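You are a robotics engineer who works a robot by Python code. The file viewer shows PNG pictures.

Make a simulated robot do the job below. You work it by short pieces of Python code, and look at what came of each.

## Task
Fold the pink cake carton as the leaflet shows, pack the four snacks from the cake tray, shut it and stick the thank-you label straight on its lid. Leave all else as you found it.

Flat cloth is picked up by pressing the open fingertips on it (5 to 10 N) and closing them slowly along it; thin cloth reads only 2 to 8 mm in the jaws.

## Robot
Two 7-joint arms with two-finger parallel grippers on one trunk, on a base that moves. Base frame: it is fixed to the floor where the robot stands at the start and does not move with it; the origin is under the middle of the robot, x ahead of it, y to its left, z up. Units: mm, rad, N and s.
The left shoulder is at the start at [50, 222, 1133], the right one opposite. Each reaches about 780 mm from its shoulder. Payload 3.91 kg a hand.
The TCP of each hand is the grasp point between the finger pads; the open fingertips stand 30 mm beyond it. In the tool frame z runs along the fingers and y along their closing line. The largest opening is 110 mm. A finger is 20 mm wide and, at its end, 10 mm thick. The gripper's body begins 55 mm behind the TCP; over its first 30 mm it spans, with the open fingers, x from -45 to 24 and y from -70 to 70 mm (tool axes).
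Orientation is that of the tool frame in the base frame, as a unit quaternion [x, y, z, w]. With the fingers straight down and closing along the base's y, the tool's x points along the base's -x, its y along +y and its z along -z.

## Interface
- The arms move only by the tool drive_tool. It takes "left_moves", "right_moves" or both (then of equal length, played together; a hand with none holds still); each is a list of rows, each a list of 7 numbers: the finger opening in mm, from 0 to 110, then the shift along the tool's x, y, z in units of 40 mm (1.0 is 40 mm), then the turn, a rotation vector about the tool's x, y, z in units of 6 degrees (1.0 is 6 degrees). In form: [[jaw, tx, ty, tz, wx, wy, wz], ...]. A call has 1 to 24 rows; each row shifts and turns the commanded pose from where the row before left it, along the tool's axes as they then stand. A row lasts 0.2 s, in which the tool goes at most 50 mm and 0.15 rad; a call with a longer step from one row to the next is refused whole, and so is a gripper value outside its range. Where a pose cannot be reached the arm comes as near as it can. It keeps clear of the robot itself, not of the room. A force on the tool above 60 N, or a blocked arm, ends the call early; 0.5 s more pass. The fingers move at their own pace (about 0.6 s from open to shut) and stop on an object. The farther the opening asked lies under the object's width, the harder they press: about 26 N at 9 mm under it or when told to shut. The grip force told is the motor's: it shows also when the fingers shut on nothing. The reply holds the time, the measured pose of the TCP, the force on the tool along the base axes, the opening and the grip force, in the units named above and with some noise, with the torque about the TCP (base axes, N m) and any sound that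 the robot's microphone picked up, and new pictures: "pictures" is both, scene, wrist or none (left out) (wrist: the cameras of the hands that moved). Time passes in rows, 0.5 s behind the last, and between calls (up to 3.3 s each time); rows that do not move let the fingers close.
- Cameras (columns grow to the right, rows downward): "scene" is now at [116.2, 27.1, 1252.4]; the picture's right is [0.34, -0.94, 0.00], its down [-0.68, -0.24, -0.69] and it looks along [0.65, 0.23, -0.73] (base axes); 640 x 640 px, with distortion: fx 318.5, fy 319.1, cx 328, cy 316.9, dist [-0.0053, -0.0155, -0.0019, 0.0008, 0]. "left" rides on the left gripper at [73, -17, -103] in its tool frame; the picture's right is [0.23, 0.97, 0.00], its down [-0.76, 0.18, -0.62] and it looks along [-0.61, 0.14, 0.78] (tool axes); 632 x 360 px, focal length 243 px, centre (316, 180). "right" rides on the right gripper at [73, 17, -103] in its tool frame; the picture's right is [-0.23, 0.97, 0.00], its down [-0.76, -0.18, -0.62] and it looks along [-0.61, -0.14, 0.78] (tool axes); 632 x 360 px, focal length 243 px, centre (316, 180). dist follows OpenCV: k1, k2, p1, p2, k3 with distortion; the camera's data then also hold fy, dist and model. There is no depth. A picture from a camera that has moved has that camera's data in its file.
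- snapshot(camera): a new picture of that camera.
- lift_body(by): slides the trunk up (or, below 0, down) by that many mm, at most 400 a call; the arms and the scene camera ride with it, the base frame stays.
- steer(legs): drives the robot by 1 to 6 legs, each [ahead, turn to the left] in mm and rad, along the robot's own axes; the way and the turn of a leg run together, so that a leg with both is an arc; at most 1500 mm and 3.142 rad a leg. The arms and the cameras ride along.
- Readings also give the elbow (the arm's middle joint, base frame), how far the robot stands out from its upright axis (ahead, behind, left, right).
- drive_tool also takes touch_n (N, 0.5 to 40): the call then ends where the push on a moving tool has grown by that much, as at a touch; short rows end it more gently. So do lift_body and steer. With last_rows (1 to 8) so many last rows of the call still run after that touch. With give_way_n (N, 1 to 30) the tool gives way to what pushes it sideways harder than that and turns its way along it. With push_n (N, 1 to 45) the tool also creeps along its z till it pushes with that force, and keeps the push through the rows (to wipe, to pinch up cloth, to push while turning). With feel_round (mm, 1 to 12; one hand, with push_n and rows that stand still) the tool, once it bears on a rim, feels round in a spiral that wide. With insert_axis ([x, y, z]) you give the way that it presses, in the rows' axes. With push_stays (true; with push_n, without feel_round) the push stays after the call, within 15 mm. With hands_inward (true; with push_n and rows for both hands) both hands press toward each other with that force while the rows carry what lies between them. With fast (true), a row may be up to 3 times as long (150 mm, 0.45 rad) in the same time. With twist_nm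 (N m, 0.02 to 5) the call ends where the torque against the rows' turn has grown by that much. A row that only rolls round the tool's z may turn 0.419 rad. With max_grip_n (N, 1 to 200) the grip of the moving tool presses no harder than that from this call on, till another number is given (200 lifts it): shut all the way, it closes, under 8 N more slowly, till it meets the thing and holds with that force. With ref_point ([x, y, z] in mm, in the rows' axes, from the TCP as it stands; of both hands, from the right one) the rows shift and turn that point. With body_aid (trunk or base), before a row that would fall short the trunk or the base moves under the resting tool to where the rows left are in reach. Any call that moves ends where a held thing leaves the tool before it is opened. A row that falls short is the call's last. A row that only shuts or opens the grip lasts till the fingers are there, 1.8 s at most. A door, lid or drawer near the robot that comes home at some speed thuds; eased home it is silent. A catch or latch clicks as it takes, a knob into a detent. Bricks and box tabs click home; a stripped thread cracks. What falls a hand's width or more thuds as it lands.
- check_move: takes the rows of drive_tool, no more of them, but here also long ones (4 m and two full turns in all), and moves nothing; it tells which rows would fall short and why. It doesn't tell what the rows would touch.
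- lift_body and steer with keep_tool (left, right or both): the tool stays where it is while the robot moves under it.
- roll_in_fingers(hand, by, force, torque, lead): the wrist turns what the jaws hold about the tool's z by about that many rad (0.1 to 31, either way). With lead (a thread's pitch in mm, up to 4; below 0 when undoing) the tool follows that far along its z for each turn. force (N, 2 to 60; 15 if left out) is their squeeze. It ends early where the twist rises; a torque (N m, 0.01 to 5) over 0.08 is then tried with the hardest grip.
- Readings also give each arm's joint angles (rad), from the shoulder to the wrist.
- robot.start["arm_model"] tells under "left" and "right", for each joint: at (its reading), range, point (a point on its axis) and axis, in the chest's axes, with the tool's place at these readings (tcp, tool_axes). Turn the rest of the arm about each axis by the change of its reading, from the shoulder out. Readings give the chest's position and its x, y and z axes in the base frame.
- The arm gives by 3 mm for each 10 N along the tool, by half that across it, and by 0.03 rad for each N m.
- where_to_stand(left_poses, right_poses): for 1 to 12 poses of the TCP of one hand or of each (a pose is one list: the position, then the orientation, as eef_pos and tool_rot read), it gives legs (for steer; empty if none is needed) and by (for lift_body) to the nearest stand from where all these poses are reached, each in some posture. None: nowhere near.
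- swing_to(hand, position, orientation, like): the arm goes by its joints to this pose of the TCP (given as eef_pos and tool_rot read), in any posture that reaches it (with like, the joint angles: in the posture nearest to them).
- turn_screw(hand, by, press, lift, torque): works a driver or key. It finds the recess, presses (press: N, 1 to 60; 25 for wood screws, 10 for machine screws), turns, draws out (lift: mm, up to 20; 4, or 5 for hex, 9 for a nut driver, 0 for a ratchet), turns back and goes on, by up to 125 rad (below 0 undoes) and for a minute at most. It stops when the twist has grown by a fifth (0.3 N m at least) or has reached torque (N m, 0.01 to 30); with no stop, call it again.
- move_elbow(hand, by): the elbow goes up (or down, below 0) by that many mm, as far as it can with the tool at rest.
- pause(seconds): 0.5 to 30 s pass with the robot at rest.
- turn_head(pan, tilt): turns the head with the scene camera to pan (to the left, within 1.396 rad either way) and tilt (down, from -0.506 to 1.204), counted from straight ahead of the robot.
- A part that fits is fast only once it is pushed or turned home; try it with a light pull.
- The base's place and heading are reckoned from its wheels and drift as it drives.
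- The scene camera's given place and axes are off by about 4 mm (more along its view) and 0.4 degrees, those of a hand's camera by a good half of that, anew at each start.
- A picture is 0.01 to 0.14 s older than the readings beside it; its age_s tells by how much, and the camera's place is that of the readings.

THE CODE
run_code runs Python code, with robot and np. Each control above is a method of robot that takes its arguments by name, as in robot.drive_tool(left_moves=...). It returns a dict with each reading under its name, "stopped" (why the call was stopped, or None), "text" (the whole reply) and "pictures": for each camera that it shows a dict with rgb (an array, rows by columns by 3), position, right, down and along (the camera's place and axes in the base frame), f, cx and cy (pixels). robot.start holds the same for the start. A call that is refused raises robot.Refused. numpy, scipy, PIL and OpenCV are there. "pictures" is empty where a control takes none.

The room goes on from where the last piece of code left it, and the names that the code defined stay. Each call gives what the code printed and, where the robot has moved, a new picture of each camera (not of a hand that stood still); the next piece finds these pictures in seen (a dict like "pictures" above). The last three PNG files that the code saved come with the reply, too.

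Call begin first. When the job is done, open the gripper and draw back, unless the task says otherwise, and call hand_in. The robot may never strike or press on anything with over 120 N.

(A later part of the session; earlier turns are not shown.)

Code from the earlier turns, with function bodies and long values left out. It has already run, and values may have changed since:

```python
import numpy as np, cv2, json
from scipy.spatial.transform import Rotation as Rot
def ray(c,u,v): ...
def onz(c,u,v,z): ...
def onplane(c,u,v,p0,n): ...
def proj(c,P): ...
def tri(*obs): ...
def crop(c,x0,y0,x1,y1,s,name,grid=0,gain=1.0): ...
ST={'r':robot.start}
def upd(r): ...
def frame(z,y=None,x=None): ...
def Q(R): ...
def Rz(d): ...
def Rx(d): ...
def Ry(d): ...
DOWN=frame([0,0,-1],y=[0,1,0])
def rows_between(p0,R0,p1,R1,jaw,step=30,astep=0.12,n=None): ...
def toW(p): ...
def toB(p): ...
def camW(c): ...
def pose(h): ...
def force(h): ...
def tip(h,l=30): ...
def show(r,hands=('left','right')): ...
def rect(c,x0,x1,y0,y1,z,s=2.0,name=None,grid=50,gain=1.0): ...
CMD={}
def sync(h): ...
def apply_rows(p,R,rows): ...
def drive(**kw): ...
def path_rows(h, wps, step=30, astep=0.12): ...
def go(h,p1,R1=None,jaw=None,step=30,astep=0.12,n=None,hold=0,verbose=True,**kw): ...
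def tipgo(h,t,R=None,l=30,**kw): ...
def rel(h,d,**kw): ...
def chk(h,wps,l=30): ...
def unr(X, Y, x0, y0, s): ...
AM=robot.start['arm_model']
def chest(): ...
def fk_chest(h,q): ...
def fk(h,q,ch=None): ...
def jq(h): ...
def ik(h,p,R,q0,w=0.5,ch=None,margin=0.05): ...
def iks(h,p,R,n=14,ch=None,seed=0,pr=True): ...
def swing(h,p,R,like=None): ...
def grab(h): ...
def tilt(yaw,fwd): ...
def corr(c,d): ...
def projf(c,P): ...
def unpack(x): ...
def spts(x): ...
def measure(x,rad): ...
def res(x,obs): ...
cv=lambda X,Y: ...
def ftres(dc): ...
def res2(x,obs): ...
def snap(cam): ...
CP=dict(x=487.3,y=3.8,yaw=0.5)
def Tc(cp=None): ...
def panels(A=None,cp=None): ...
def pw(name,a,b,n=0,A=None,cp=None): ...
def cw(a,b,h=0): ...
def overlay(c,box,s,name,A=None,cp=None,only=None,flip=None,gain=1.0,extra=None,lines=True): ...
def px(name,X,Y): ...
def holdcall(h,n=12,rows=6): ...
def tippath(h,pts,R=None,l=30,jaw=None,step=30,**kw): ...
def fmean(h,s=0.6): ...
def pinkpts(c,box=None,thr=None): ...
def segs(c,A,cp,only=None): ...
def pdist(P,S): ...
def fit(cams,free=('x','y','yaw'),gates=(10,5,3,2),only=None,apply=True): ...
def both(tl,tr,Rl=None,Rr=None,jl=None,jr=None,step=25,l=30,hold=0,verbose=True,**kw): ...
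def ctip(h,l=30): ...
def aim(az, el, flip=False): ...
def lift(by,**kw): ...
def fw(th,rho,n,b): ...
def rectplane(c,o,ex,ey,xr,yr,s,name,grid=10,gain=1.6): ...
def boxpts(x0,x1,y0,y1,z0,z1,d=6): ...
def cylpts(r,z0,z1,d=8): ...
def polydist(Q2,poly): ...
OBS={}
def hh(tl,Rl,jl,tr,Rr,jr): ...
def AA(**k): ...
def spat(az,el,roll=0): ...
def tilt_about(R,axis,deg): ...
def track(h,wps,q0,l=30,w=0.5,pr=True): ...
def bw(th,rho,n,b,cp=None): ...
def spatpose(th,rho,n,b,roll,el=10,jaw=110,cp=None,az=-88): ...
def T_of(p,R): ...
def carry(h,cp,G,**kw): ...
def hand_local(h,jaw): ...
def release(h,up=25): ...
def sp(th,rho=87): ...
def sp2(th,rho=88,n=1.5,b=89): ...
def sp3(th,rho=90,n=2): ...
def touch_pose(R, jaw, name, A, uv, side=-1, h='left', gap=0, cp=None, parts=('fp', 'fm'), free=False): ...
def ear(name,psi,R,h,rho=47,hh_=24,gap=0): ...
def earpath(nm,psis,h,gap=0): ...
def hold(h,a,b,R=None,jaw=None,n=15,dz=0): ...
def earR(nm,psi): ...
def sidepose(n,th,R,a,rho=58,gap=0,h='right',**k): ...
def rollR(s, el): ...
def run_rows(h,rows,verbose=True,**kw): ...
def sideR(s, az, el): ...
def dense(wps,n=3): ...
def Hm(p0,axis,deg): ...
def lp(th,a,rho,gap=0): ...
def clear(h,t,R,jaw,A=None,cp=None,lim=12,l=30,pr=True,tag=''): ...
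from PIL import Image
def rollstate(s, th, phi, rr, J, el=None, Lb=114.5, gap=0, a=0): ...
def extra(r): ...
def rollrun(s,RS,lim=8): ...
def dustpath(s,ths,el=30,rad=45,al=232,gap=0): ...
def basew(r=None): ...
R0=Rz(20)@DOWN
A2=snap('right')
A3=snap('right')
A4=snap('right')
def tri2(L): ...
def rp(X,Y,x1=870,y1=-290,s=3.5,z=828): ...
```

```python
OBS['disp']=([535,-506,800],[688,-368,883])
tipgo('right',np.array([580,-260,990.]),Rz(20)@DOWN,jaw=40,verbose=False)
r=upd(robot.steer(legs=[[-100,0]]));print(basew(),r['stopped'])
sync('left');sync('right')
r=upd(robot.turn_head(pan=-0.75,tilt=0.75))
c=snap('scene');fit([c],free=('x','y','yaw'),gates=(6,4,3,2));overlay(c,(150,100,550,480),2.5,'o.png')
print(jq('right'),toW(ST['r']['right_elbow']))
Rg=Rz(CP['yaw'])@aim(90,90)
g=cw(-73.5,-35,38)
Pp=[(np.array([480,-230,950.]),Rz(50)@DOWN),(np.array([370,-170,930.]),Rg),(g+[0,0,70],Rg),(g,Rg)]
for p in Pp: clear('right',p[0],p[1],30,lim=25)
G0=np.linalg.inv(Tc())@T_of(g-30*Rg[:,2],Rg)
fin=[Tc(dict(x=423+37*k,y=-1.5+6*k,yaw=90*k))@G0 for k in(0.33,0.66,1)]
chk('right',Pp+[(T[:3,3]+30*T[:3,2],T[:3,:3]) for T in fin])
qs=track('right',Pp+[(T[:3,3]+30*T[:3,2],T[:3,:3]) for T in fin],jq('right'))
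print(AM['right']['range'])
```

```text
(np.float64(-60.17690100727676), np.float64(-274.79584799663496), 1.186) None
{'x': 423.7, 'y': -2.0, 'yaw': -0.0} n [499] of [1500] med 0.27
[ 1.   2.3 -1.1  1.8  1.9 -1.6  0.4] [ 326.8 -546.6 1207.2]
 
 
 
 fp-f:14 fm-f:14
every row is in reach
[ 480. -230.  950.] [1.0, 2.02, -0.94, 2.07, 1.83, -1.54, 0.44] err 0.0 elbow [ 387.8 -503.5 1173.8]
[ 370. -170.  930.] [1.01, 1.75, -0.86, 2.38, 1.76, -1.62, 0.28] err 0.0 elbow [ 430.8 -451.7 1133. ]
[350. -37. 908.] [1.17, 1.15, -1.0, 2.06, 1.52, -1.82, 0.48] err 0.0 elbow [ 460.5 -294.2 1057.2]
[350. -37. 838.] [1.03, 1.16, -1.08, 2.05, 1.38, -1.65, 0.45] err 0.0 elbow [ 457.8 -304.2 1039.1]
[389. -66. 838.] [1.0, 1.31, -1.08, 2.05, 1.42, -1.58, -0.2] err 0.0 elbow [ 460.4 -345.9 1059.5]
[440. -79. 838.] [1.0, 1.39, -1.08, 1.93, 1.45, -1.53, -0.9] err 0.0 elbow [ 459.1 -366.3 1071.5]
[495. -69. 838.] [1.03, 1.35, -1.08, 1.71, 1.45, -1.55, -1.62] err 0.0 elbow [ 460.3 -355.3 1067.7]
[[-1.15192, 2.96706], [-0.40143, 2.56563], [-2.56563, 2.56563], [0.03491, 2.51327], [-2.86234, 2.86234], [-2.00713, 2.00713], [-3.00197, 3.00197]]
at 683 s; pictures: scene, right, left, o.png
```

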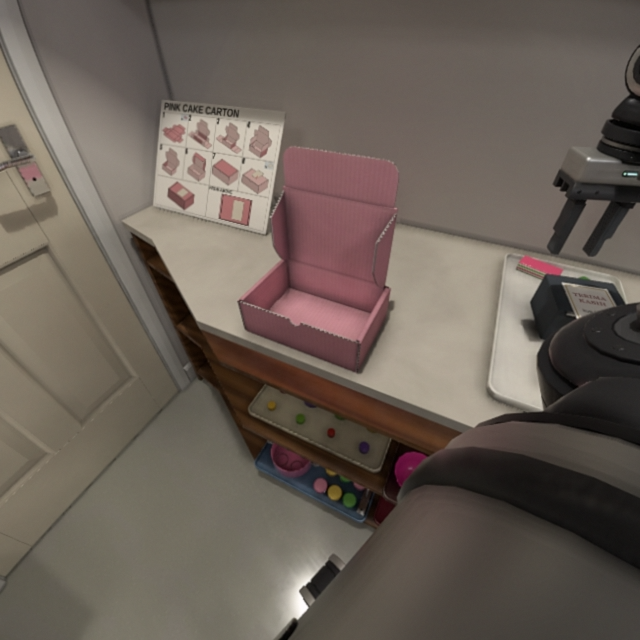

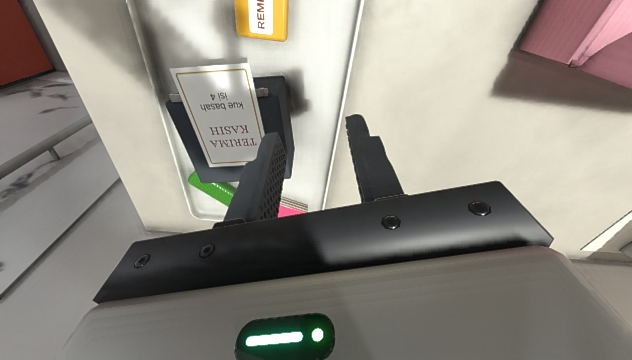

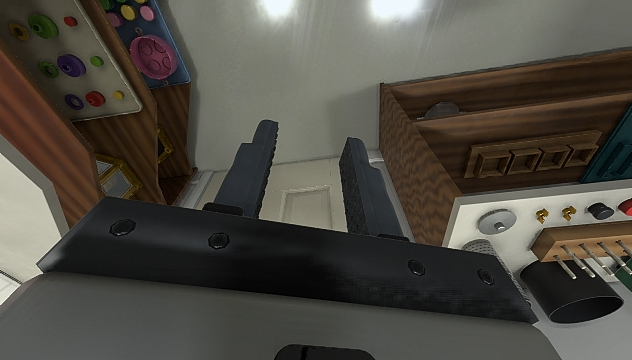

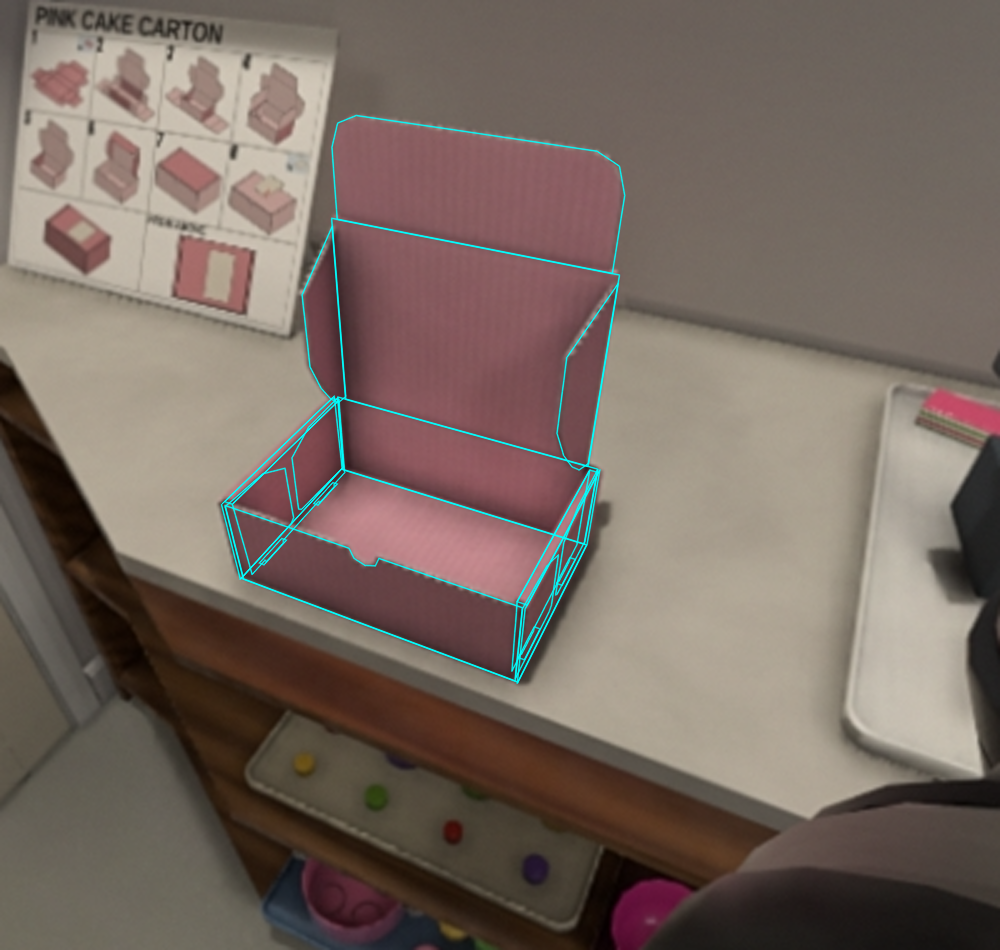

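```python
tippath('right',Pp[:3],jaw=30,step=25)
print(toW(ST['r']['right_elbow']))
tipgo('right',g,Rg,step=10,verbose=False)
rel('right',[0,0,0],jaw=10,hold=1,verbose=False)
r=rel('right',[0,0,0],jaw=0,hold=3)
sync('right');G=np.linalg.inv(Tc())@T_of(*CMD['right'])
x0,y0,w0=CP['x'],CP['y'],CP['yaw']
wps=[]
for k in np.linspace(0,1,11):
    T=Tc(dict(x=x0+(462-x0)*min(1,1.6*k),y=y0+(5-y0)*k,yaw=w0+(90-w0)*k))@G
    wps.append((T[:3,3]+[0,0,4],T[:3,:3],0))
wps.append((T[:3,3],T[:3,:3],0))
run_rows('right',path_rows('right',wps,step=10,astep=0.08))
CP.update(x=462,y=5,yaw=90)
rel('right',[0,0,0],jaw=12,hold=1,verbose=False)
rel('right',[0,0,0],jaw=30,hold=1,verbose=False)
rel('right',[0,0,70],verbose=False)
tipgo('right',np.array([540,-200,950.]),Rz(70)@DOWN)
c=snap('scene');fit([c],free=('x','y','yaw','f','lid'),gates=(6,4,3,2));overlay(c,(150,100,550,480),2.5,'o.png')
```

```text
t=686.6 stopped=None
 right: p=[351.9 -36.  937. ] tip=[351.8 -36.2 907. ] z=[-0.0, -0.01, -1.0] y=[-1.0, 0.0, 0.0] F=[-1.  -0.3  0.3] open=30.1 g=0.0
  >> stops so far: 1
[ 460.3 -290.1 1045.6]
t=690.7 stopped=None
 right: p=[350.8 -36.8 866.8] tip=[350.7 -37.  836.8] z=[-0.0, -0.01, -1.0] y=[-1.0, 0.0, 0.0] F=[ 0.2 -0.1  0.4] open=2.3 g=25.9
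  >> stops so far: 1
t=695.6 stopped=None
 right: p=[494.4 -67.4 867.7] tip=[494.7 -67.3 837.7] z=[0.01, 0.01, -1.0] y=[-0.0, -1.0, -0.01] F=[ 0.2  0.5 -0.5] open=2.3 g=25.8
  >> stops so far: 1
t=701.7 stopped=None
 right: p=[ 540.1 -199.9  981.1] tip=[ 540.2 -199.9  951.1] z=[0.0, 0.0, -1.0] y=[-0.94, 0.34, -0.0] F=[ 0.5 -0.5  0. ] open=29.7 g=0.0
  >> stops so far: 1
{'x': 457.4, 'y': 6.2, 'yaw': 89.7, 'f': 88.6, 'lid': 1.1} n [420] of [1094] med 0.26
at 702 s; pictures: scene, right, o.png
```

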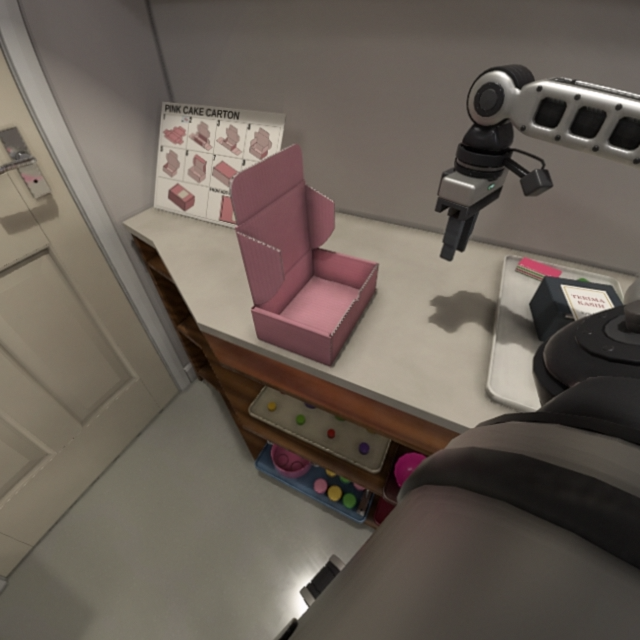

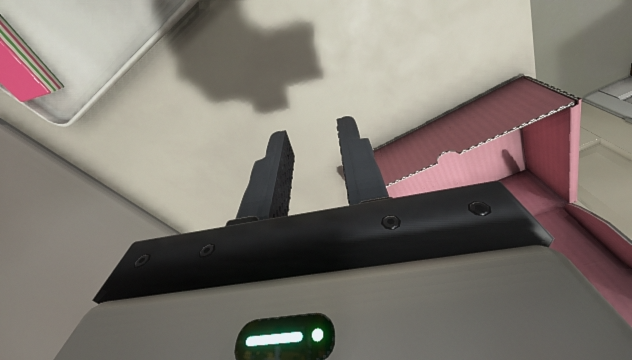

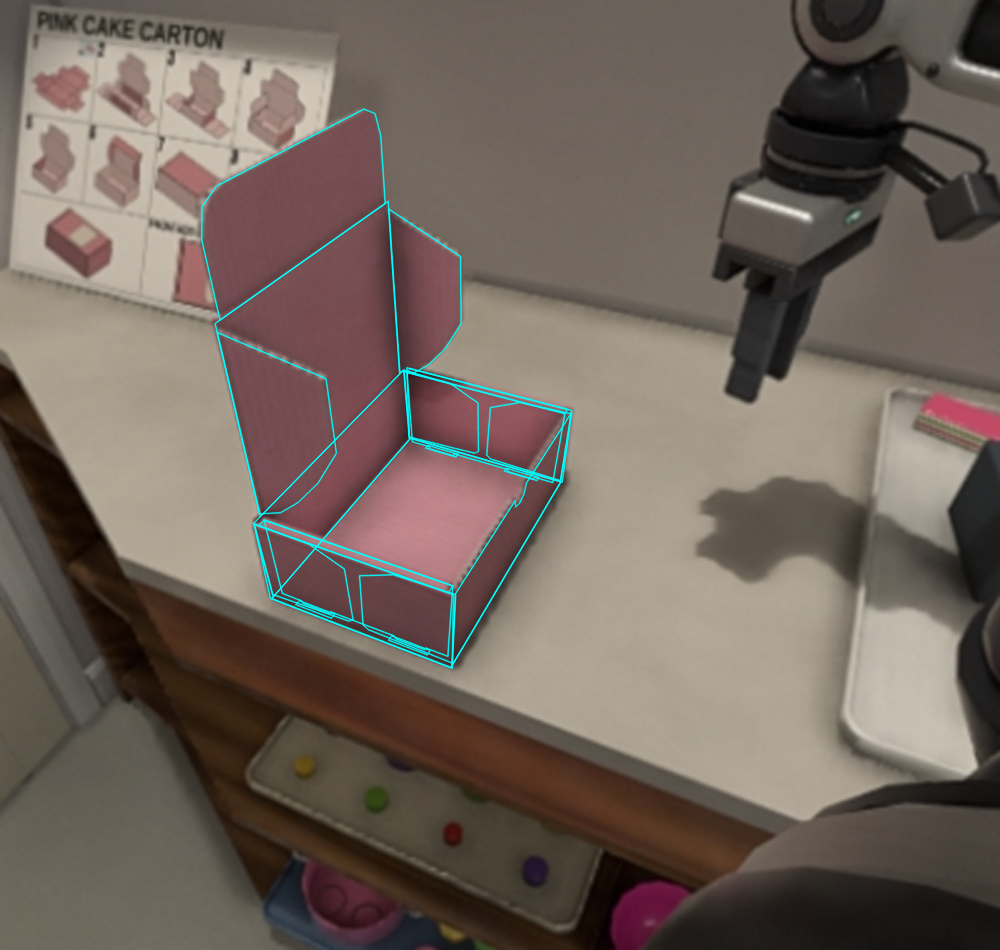

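```python
Rp=aim(-17.8,72)
pk=np.array([784.5,-386,812.5]);gp=pk+2.5*np.array([np.cos(np.radians(-17.8)),np.sin(np.radians(-17.8)),0])
Rpl=Rz(CP['yaw'])@aim(0,72);pl=cw(46+2.5,0,9.5)
clear('right',gp,Rp,96,lim=25);clear('right',pl,Rpl,92,lim=20);clear('right',pl+[0,-30,90],Rpl,92,lim=20)
chk('right',[(np.array([680,-330,950.]),aim(0,75)),(gp-70*Rp[:,2],Rp),(gp,Rp),(gp+[-10,5,100],Rp),(np.array([560,-170,930.]),aim(60,72)),(pl+[0,-40,100],Rpl),(pl,Rpl)])
tippath('right',[(np.array([680,-330,950.]),aim(0,75)),(gp-70*Rp[:,2],Rp)],jaw=98)
A5=snap('right');rect(A5,660,870,-580,-290,828,3.5,'r1.png',grid=20)
```

```text
fp-table:9 fp-tray:0 fm-table:9 fm-tray:0 body-disp:35 cam-disp:29
 fp-table:6 fp-base:4 fp-b:15 fm-table:6 fm-base:4 fm-b:15 body-lid:12
 
every row is in reach
t=705.5 stopped=None
 right: p=[ 756.6 -376.4  906.1] tip=[ 765.4 -379.1  877.5] z=[0.29, -0.09, -0.95] y=[0.3, 0.95, 0.0] F=[0.3 0.6 0. ] open=97.9 g=0.0
  >> stops so far: 1
at 706 s; pictures: scene, right, r1.png
```

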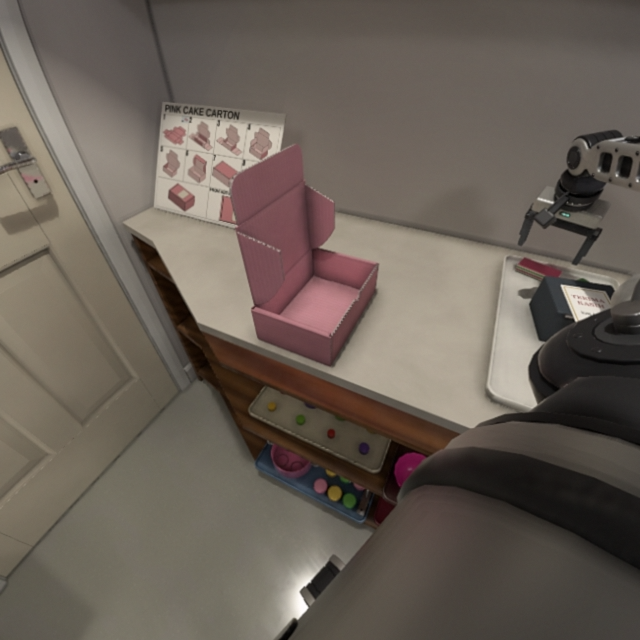

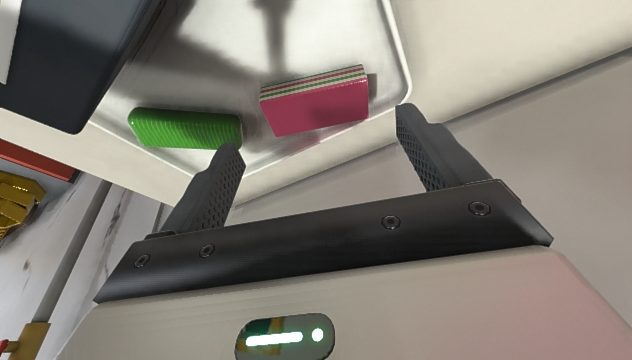

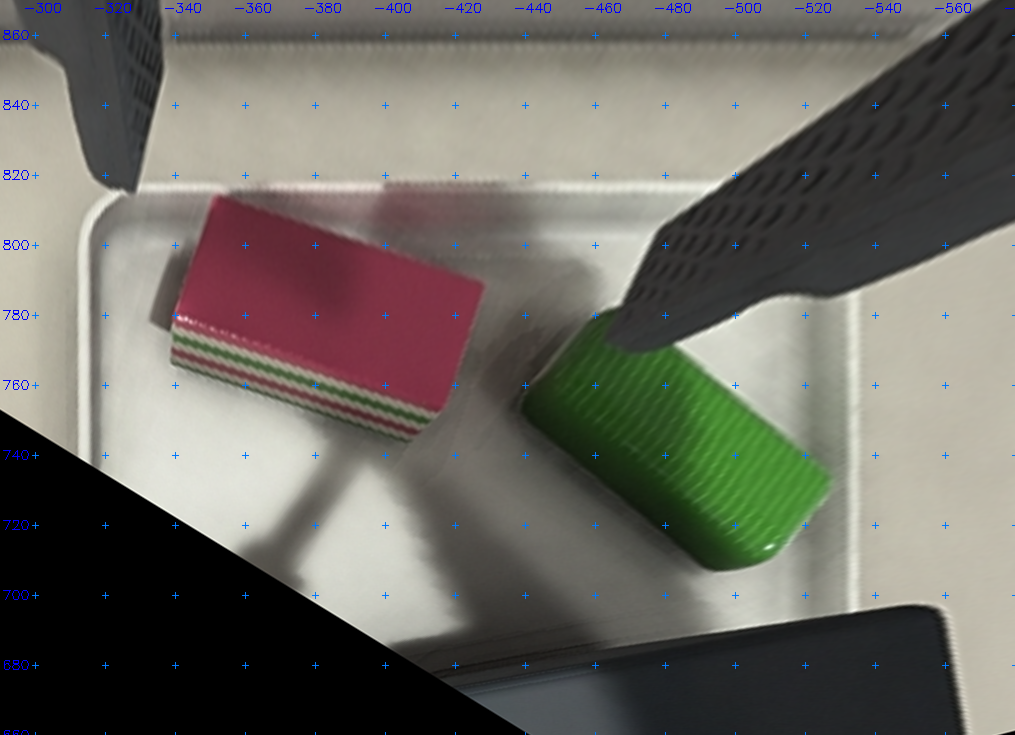

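```python
gp=gp+[-0.9,2.1,0]
tipgo('right',gp-25*Rp[:,2],Rp,jaw=95,step=15,verbose=False)
r=tipgo('right',gp,Rp,step=5,touch_n=4)
r=rel('right',[0,0,0],jaw=0,hold=6,max_grip_n=6)
r=rel('right',[0,0,25],step=6)
```

```text
t=708.1 stopped=None
 right: p=[ 778.4 -380.8  839.3] tip=[ 787.2 -383.8  810.8] z=[0.29, -0.1, -0.95] y=[0.31, 0.95, -0.0] F=[-1.7  0.4  0.7] open=94.9 g=0.1
  >> stops so far: 1
t=710.5 stopped=None
 right: p=[ 777.6 -380.7  840.7] tip=[ 786.4 -383.8  812.2] z=[0.29, -0.1, -0.95] y=[0.31, 0.95, -0.01] F=[ 0.4  0.1 -0.6] open=84.7 g=4.1
  >> stops so far: 1
t=711.8 stopped=None
 right: p=[ 777.5 -381.2  865.1] tip=[ 786.3 -384.2  836.6] z=[0.29, -0.1, -0.95] y=[0.31, 0.95, -0.0] F=[ 0.2  0.2 -0.4] open=84.7 g=3.6
  >> stops so far: 1
at 712 s; pictures: scene, right
```

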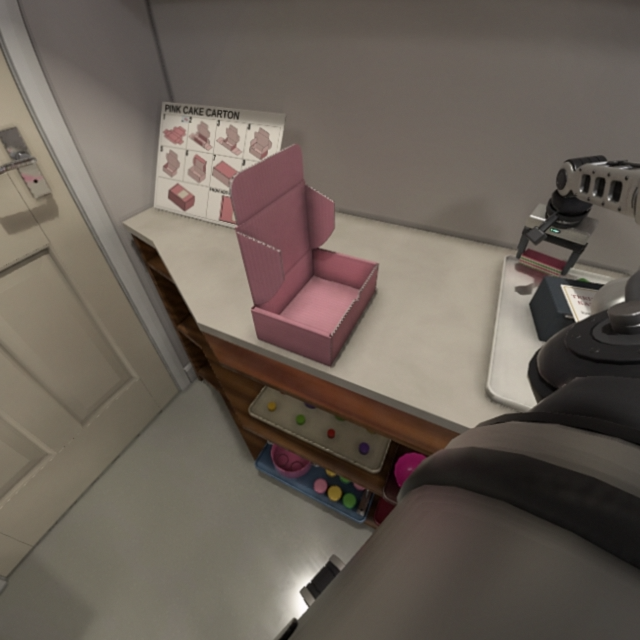

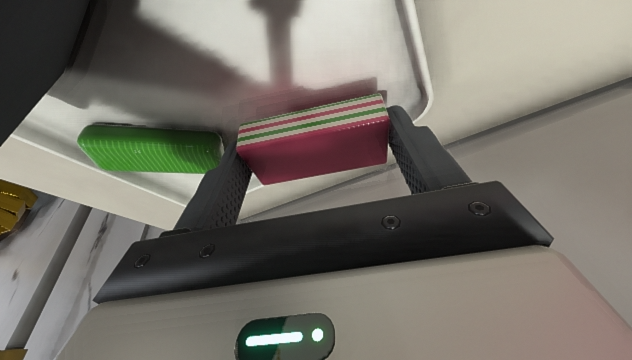

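```python
pl=cw(46+2.5,0,8.6)
tippath('right',[(gp+[-12,4,110],Rp),(np.array([680,-290,925.]),aim(15,72)),(np.array([540,-150,925.]),aim(65,72)),(pl+[0,-45,105],Rpl)],step=18)
tippath('right',[(pl+[0,-8,28],Rpl)],step=12)
c=snap('scene');overlay(c,(200,130,450,400),3.5,'o.png')
cr=snap('right');overlay(cr,(60,0,572,260),2,'o2.png')
```

```text
t=719.4 stopped=None
 right: p=[457.1   0.8 943.6] tip=[457.2  10.  915.1] z=[0.0, 0.31, -0.95] y=[-1.0, 0.0, -0.0] F=[-0.2 -0.9 -0.6] open=84.7 g=3.8
  >> stops so far: 1
t=721.5 stopped=None
 right: p=[458.   39.  863.7] tip=[458.1  48.3 835.2] z=[0.0, 0.31, -0.95] y=[-1.0, 0.0, -0.0] F=[-0.2  0.1 -2. ] open=84.7 g=4.3
  >> stops so far: 1
at 722 s; pictures: scene, right, o.png, o2.png
```

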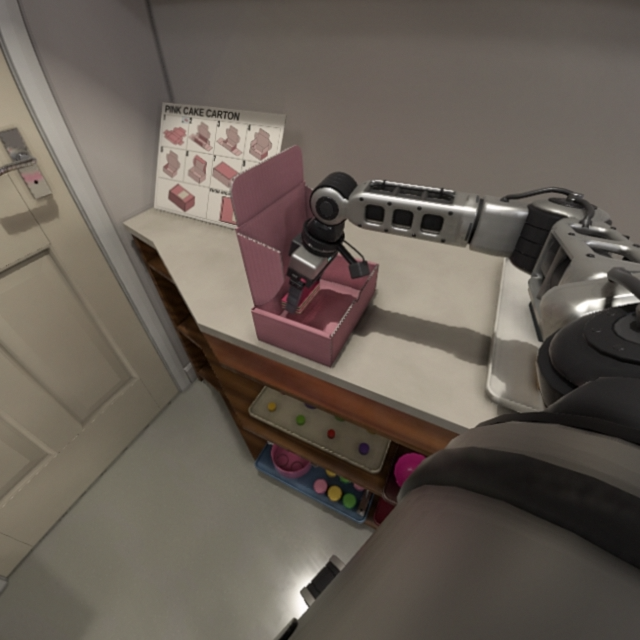

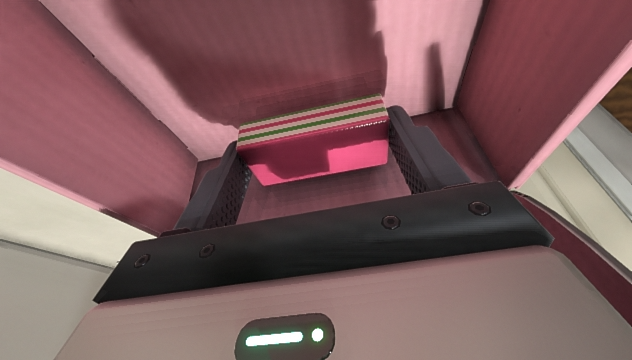

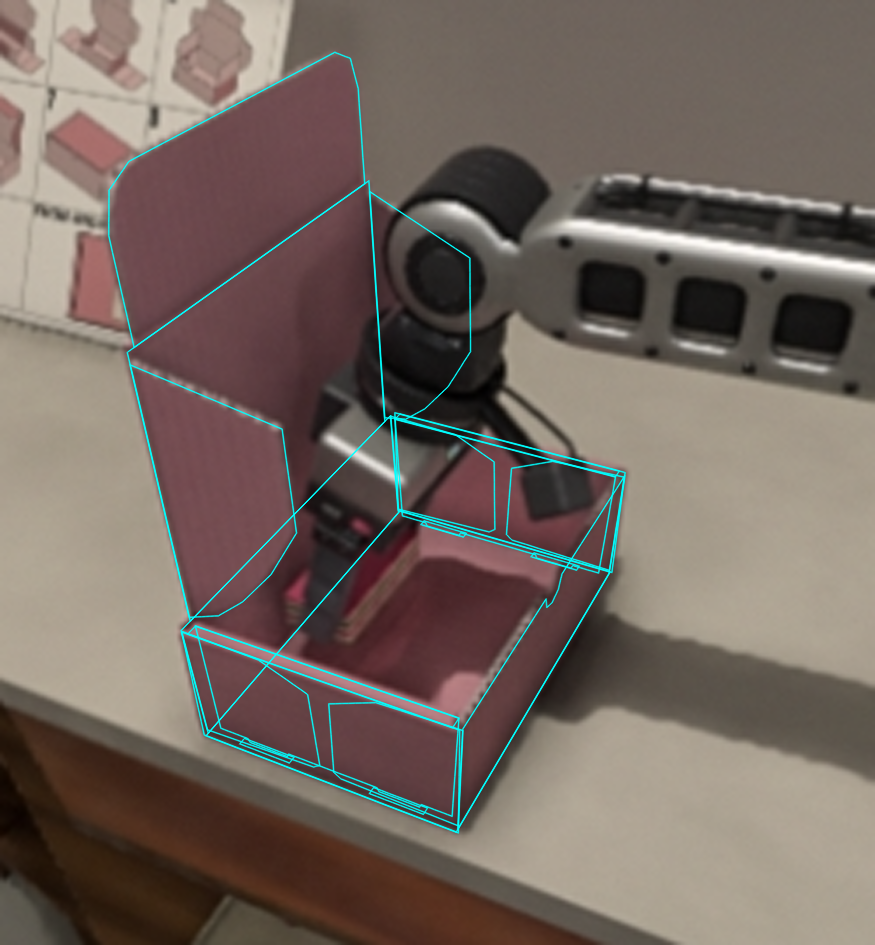

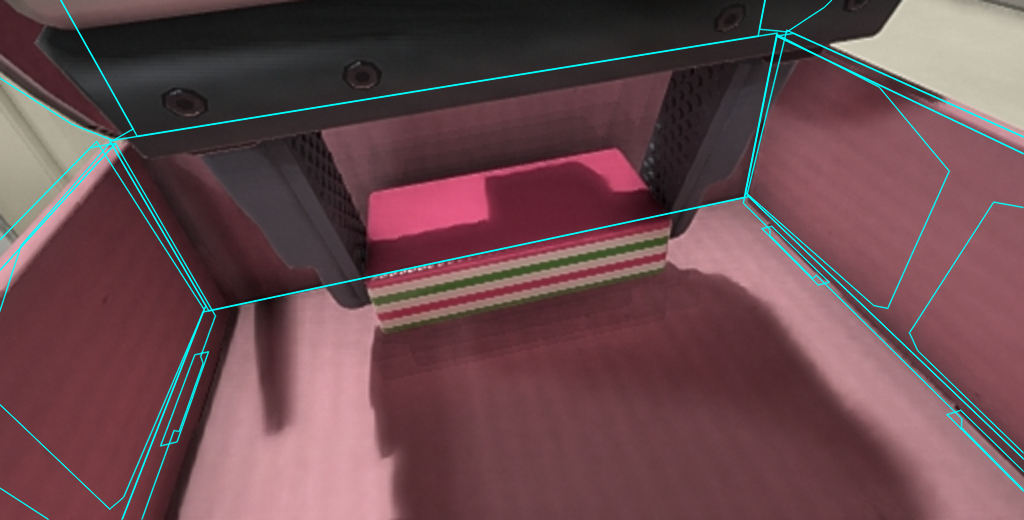

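```python
tipgo('right',pl+[0,0,6],Rpl,step=6,verbose=False)
r=tipgo('right',pl+[0,0,-1.5],Rpl,step=1.5,touch_n=2.5)
r=rel('right',[0,0,0],jaw=96,hold=3)
tippath('right',[(pl+[0,-9,30],Rpl),(pl+[0,-50,115],Rpl)],step=15)
cr=snap('right');overlay(cr,(60,0,572,260),2,'o2.png')
# plan green
gc=np.array([744.5,-487.8,812.0]);ax=np.array([0.64,0.77,0]);cl_=np.array([0.77,-0.64,0])
def tiltR(az,tilt,taz):
    # camera opposite az; fingers lean by tilt toward azimuth taz
    v=np.array([-np.sin(np.radians(taz)),np.cos(np.radians(taz)),0])
    return Rot.from_rotvec(-np.radians(tilt)*v).as_matrix()@aim(az,90)
for tl in (0,6,10):
    Rgr=tiltR(50.3,tl,-39.7);print(tl,Rgr[:,2]);clear('right',gc,Rgr,56,lim=25)
    chk('right',[(np.array([560,-200,940.]),aim(70,80)),(np.array([700,-400,950.]),Rgr),(gc-80*Rgr[:,2],Rgr),(gc,Rgr)])
```

```text
t=724.5 stopped=stopped in row 5 (right hand): the force on the tool changed by as much as was asked; the commanded pose now lies on the row's line, as far along as the tool got
 right: p=[458.5  45.9 839.6] tip=[458.7  55.2 811.1] z=[0.01, 0.31, -0.95] y=[-1.0, 0.01, -0.0] F=[ 0.2 -0.9  0.2] open=84.7 g=3.6
  >> stops so far: 1
  >> stopped in row 5 (right hand): the force on the tool changed by as much as was asked; the commanded pose now lies on the row's line, as far along as the tool got
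t=725.6 stopped=None
 right: p=[458.6  45.9 839.6] tip=[458.8  55.2 811.1] z=[0.01, 0.31, -0.95] y=[-1.0, 0.01, -0.0] F=[-0.4 -0.7 -1.3] open=95.9 g=0.0
  >> stops so far: 1
t=727.9 stopped=None
 right: p=[456.7  -7.2 950.4] tip=[456.7   1.9 921.8] z=[-0.0, 0.3, -0.95] y=[-1.0, 0.01, 0.0] F=[ 0.4  1.1 -0.3] open=95.9 g=0.1
  >> stops so far: 1
0 [ 0.  0. -1.]
 fp-table:12 fp-disp:18 fp-tray:0 fm-table:12 fm-tray:0 body-disp:14
right hand would fall short: row 17, 18 (row 17: the arm is stretched; short by 15.0 mm and 0.0 rad; no clear posture reaches the last pose from here; it does with the tool turned by [-0.297, -0.436, 0.0] rad about the base axes; with body_aid the robot looks for a place from which the rows are in reach)
6 [ 0.1 -0.1 -1. ]
 fp-table:8 fp-disp:12 fp-tray:0 fm-table:15 fm-tray:0 body-disp:8
every row is in reach
10 [ 0.1 -0.1 -1. ]
 fp-table:5 fp-disp:7 fp-tray:0 fm-table:17 fm-tray:1 body-disp:2
every row is in reach
at 728 s; pictures: scene, right, o2.png
```

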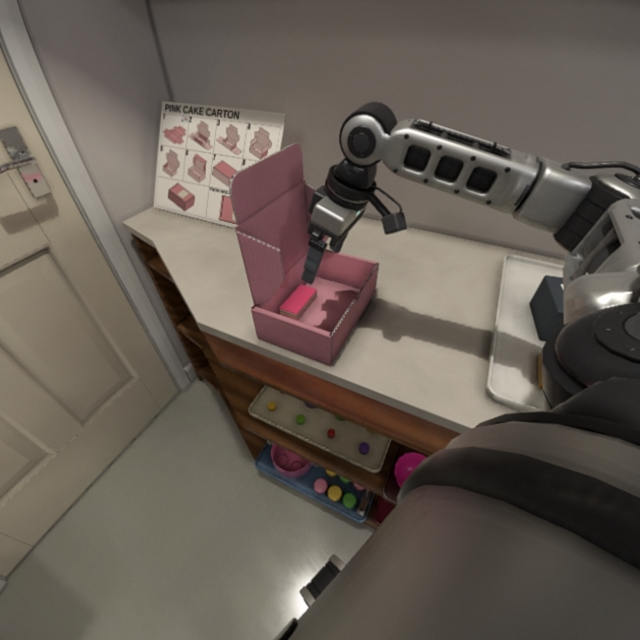

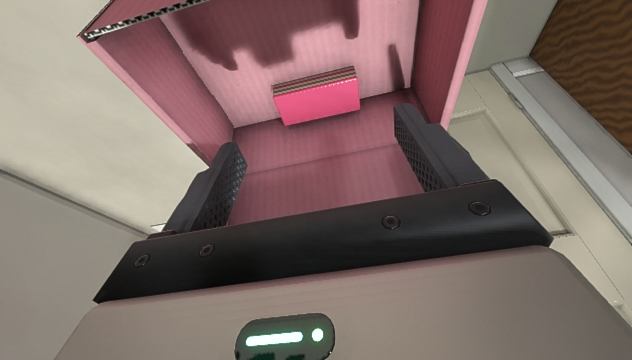

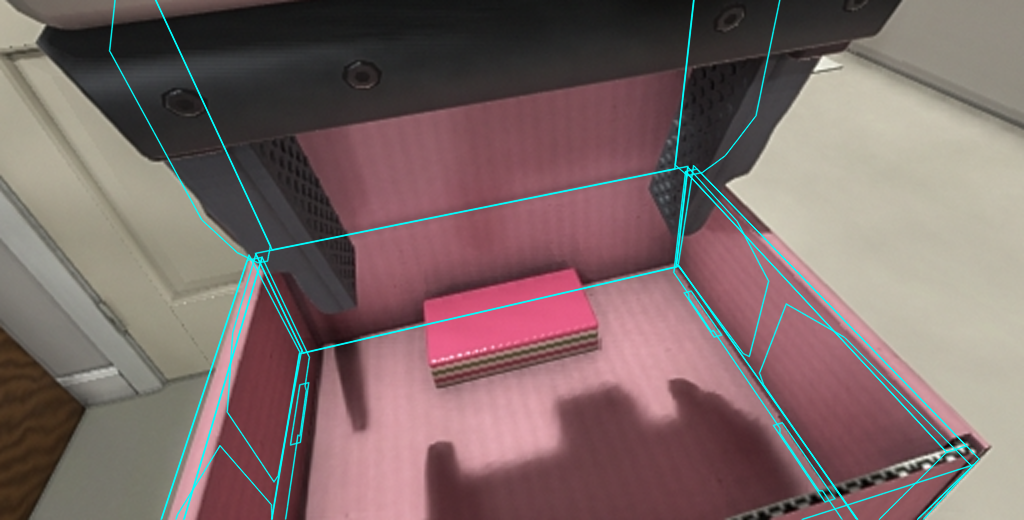

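```python
Rgr=tiltR(50.3,8,22);gc=np.array([744.5,-487.8,813.0])
clear('right',gc,Rgr,52,lim=25)
t=chk('right',[(np.array([560,-200,940.]),aim(70,80)),(np.array([720,-400,950.]),Rgr),(gc+[0,0,75],Rgr),(gc,Rgr)])
assert 'every row' in t
tippath('right',[(np.array([560,-200,940.]),aim(70,80)),(np.array([720,-400,950.]),Rgr),(gc+[0,0,85],Rgr)],jaw=56)
A6=snap('right');rect(A6,660,870,-580,-390,826,4,'r1.png',grid=20);print(toW(ST['r']['right_elbow']),jq('right'))
```

```text
fp-table:9 fp-disp:10 fp-tray:0 fm-table:13 fm-tray:0 body-disp:6
every row is in reach
t=732.5 stopped=None
 right: p=[ 742.  -487.7  927. ] tip=[ 745.7 -485.9  897.3] z=[0.12, 0.06, -0.99] y=[-0.77, 0.64, -0.06] F=[ 0.6 -0.3 -0.7] open=56.9 g=0.1
  >> stops so far: 1
[ 438.6 -442.6 1120.6] [ 1.1  1.7 -1.3  0.4  1.9 -1.4 -1. ]
at 732 s; pictures: scene, right, r1.png
```

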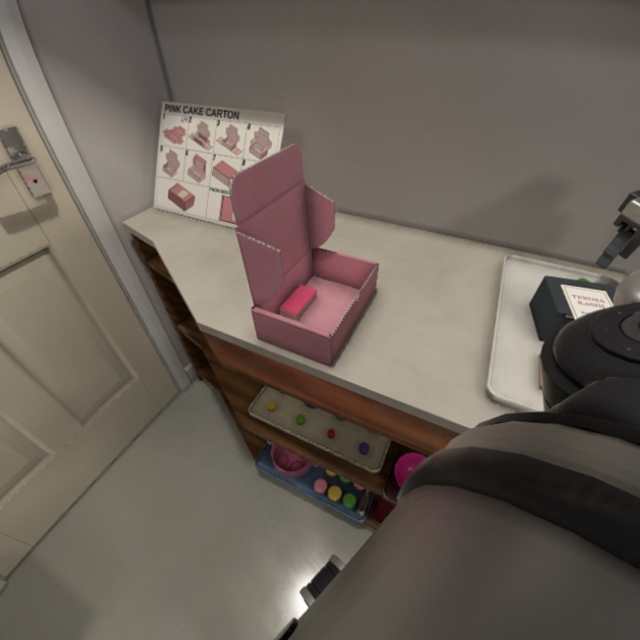

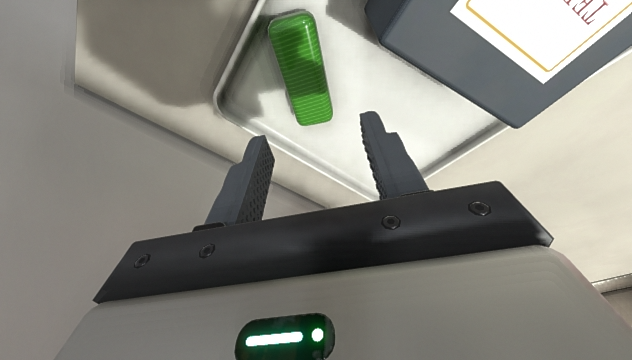

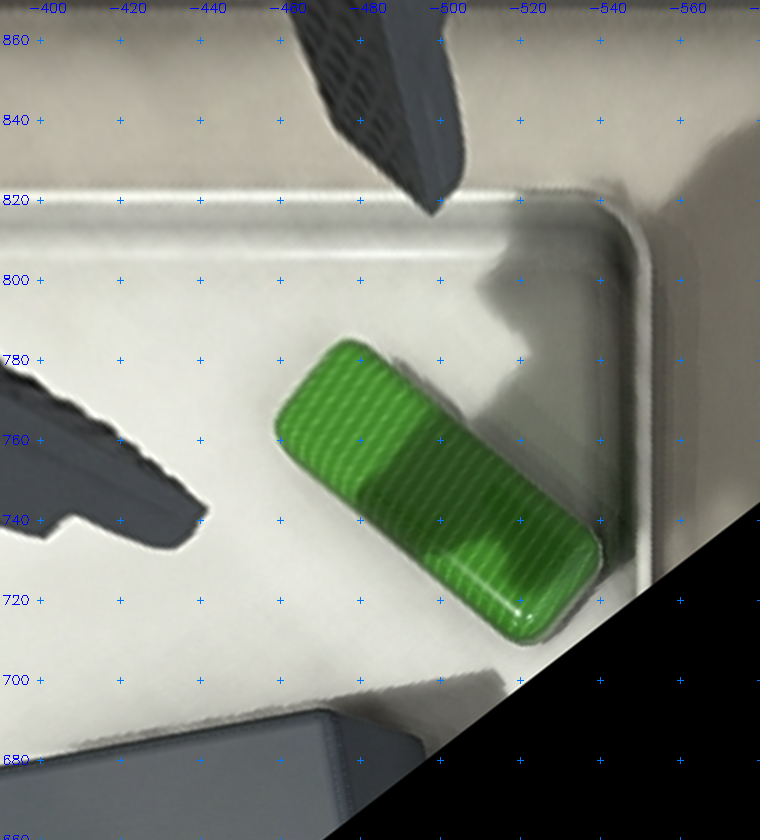

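```python
gc=np.array([750.3,-495.3,813.0]);Rgr=tiltR(50.3,10,18)
clear('right',gc,Rgr,50,lim=25)
t=chk('right',[(gc+[0,0,60],Rgr),(gc,Rgr)])
assert 'every row' in t
tipgo('right',gc+[0,0,35],Rgr,jaw=50,step=12,verbose=False)
r=tipgo('right',gc,Rgr,step=5,touch_n=4)
```

```text
fp-table:8 fp-disp:13 fp-tray:0 fm-table:14 fm-tray:0 body-disp:5
every row is in reach
t=735.8 stopped=None
 right: p=[ 746.6 -495.3  841. ] tip=[ 751.7 -493.7  811.5] z=[0.17, 0.05, -0.98] y=[-0.76, 0.64, -0.1] F=[0.4 0.3 0.1] open=50.6 g=0.1
  >> stops so far: 1
at 736 s; pictures: scene, right
```

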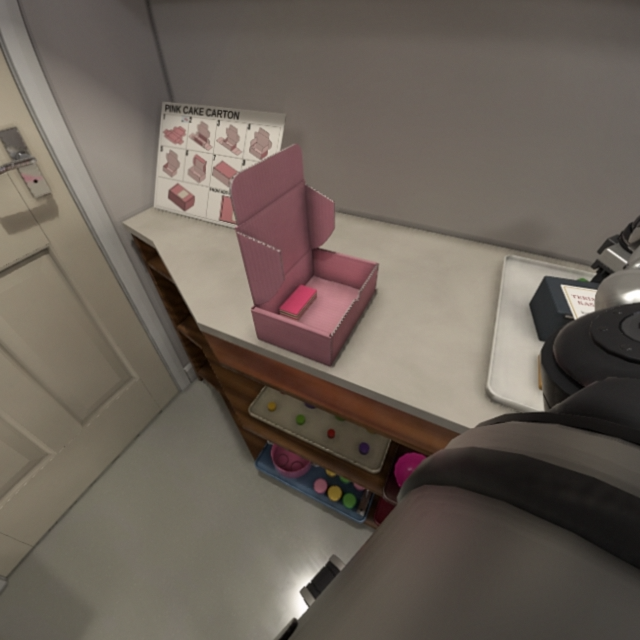

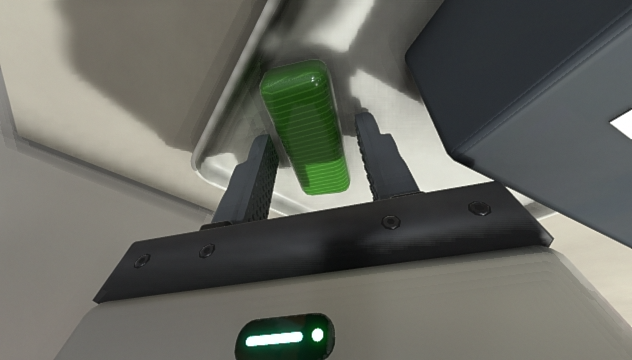

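```python
r=rel('right',[1,-1,0.5],jaw=0,hold=6,max_grip_n=6)
zg=tip('right')[2]
r=rel('right',[0,0,30],step=6)
assert 26<r['right_opening']<42
Rpl=Rz(CP['yaw'])@aim(0,81.6);pl=cw(-20,-5,zg-806.5+2.7)
clear('right',pl,Rpl,42,lim=15)
tippath('right',[(gc+[-5,3,110],Rgr),(np.array([670,-330,930.]),aim(55,80)),(np.array([540,-170,925.]),aim(75,81)),(pl+[0,-15,105],Rpl)],step=18)
tippath('right',[(pl+[0,-2,45],Rpl)],step=12)
cr=snap('right');overlay(cr,(60,0,572,260),2,'o2.png')
```

```text
t=737.5 stopped=None
 right: p=[ 745.3 -497.3  841.3] tip=[ 750.4 -495.7  811.8] z=[0.17, 0.05, -0.98] y=[-0.76, 0.64, -0.1] F=[ 0.8 -0.1  0.1] open=37.0 g=3.3
  >> stops so far: 1
t=738.8 stopped=None
 right: p=[ 747.5 -496.5  870.1] tip=[ 752.5 -494.9  840.6] z=[0.17, 0.05, -0.98] y=[-0.76, 0.64, -0.09] F=[-0.7 -0.5 -0.8] open=37.0 g=3.7
  >> stops so far: 1
 fp-table:7 fp-base:4 fm-table:7 fm-base:4
t=747.1 stopped=None
 right: p=[462.1 -33.5 941. ] tip=[462.2 -29.1 911.3] z=[0.0, 0.15, -0.99] y=[-1.0, 0.01, -0.0] F=[-0.4 -0.3 -0.4] open=37.1 g=4.0
  >> stops so far: 1
t=748.7 stopped=None
 right: p=[461.9 -20.9 882.9] tip=[461.8 -16.6 853.2] z=[-0.0, 0.14, -0.99] y=[-1.0, 0.01, 0.0] F=[-0.6  0.4 -0.5] open=35.7 g=4.6
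  >> stops so far: 1
at 749 s; pictures: scene, right, o2.png
```

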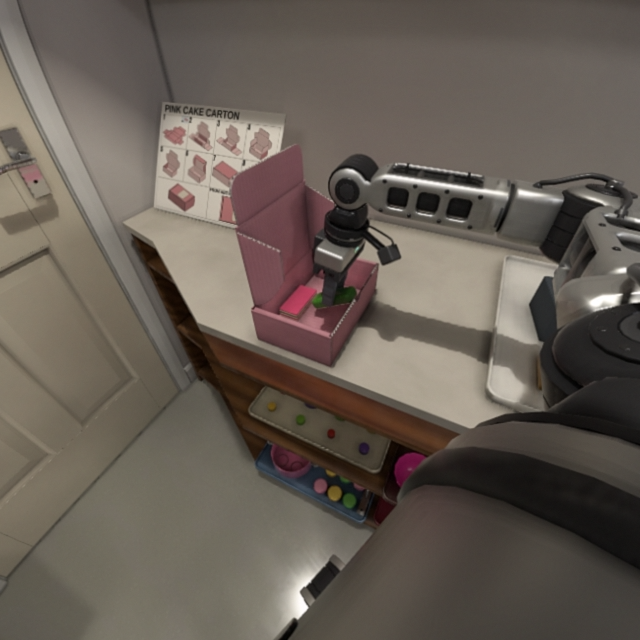

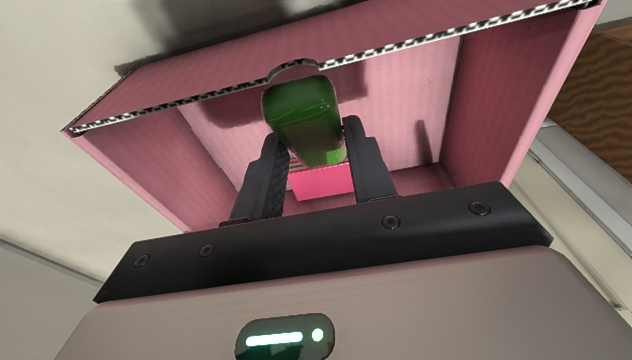

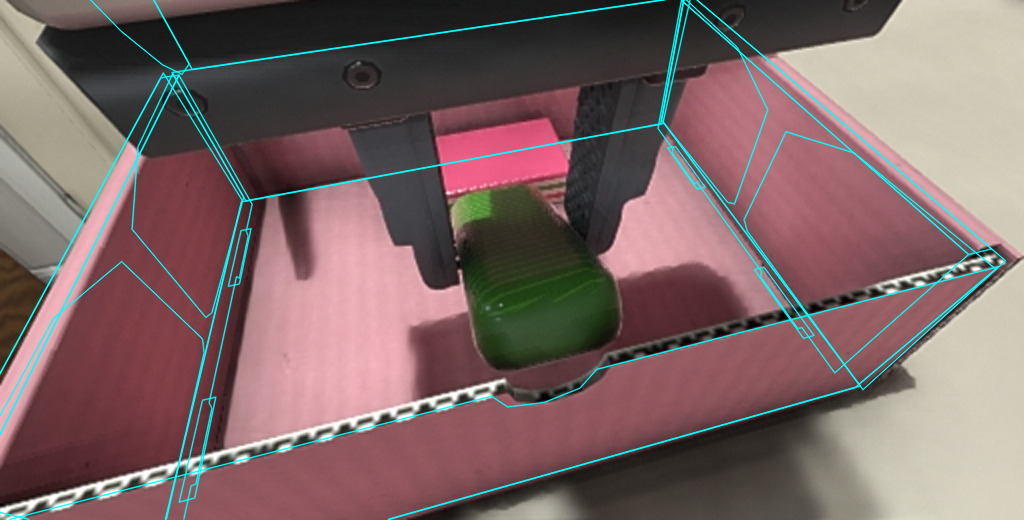

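```python
c=snap('scene');fit([c],free=('x','y','yaw'),gates=(4,3,2))
def drawpts(c,box,s,name,segs,gain=1.0):
    import cv2
    x0,y0,x1,y1=box
    im=cv2.resize(np.clip(c['rgb'][y0:y1,x0:x1].astype(float)*gain,0,255).astype(np.uint8),None,fx=s,fy=s,interpolation=cv2.INTER_CUBIC)
    for a,b in segs:
        P=np.array([a+(np.array(b)-a)*t for t in np.linspace(0,1,8)]);uv=np.array([projf(c,p) for p in P]).reshape(-1,2)
        uv=(uv+0.5-[x0,y0])*s-0.5
        cv2.polylines(im,[np.round(uv*8).astype(np.int32)],False,(0,255,255),1,cv2.LINE_AA,3)
    Image.fromarray(im).save(name)
def boxsegs(T,d):
    import itertools
    C=[np.array(s)*np.array(d)/2 for s in itertools.product((-1,1),repeat=3)]
    W_=[(T@[*p,1])[:3] for p in C]
    return [(W_[i],W_[j]) for i in range(8) for j in range(i+1,8) if (np.sign(C[i])!=np.sign(C[j])).sum()==1]
T=T_of(tip('right')+[0,0,4],Rz(CP['yaw'])@Ry(25))
drawpts(c,(280,250,380,350),8,'o.png',boxsegs(T,(84,35,24)),1.4)
drawpts(cr,(200,20,420,220),4,'o2.png',boxsegs(T,(84,35,24)),1.4)
```

```text
{'x': 457.2, 'y': 6.2, 'yaw': 89.5} n [486] of [1297] med 0.35
at 749 s; pictures: o.png, o2.png
```

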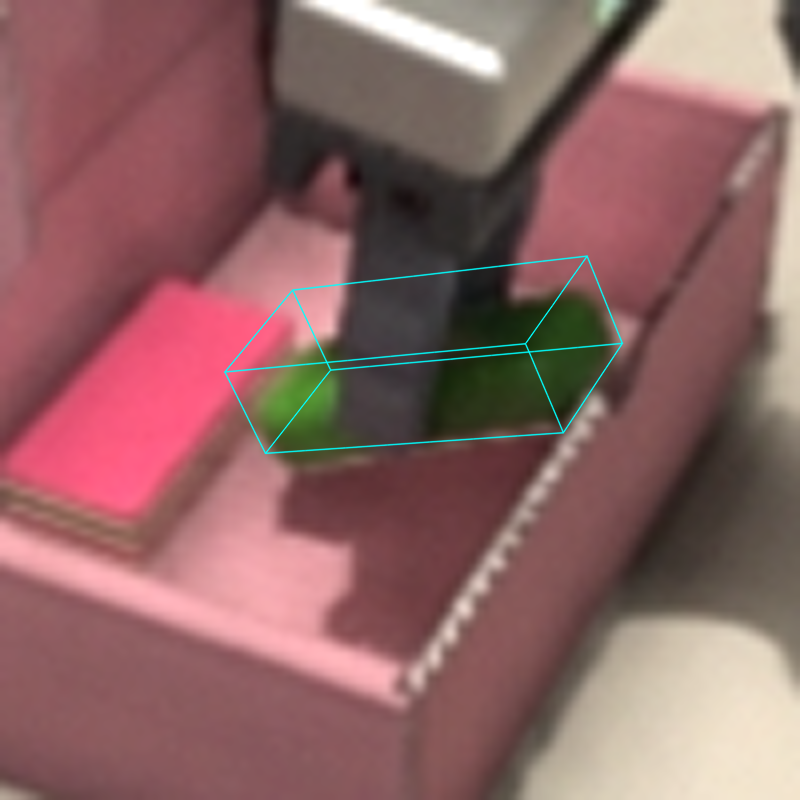

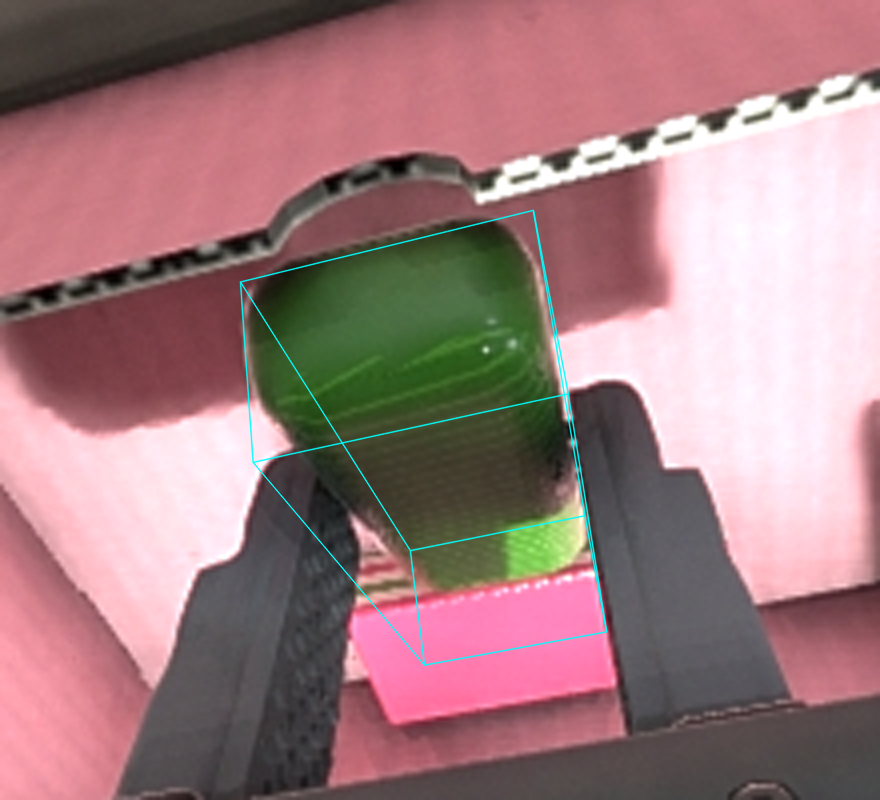

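```python
pl=cw(-18.5,-5,13)
tipgo('right',pl+[0,0,22],Rpl,step=5,verbose=False)
r=tipgo('right',pl,Rpl,step=2.5,touch_n=5)
cr=snap('right');crop(cr,200,20,420,220,4,'c.png',gain=1.4)
```

```text
t=752.1 stopped=None
 right: p=[461.3 -17.9 844.5] tip=[461.3 -13.5 814.8] z=[0.0, 0.15, -0.99] y=[-1.0, 0.01, -0.0] F=[0.4 0.2 1.9] open=35.7 g=5.0
  >> stops so far: 1
at 752 s; pictures: scene, right, c.png
```

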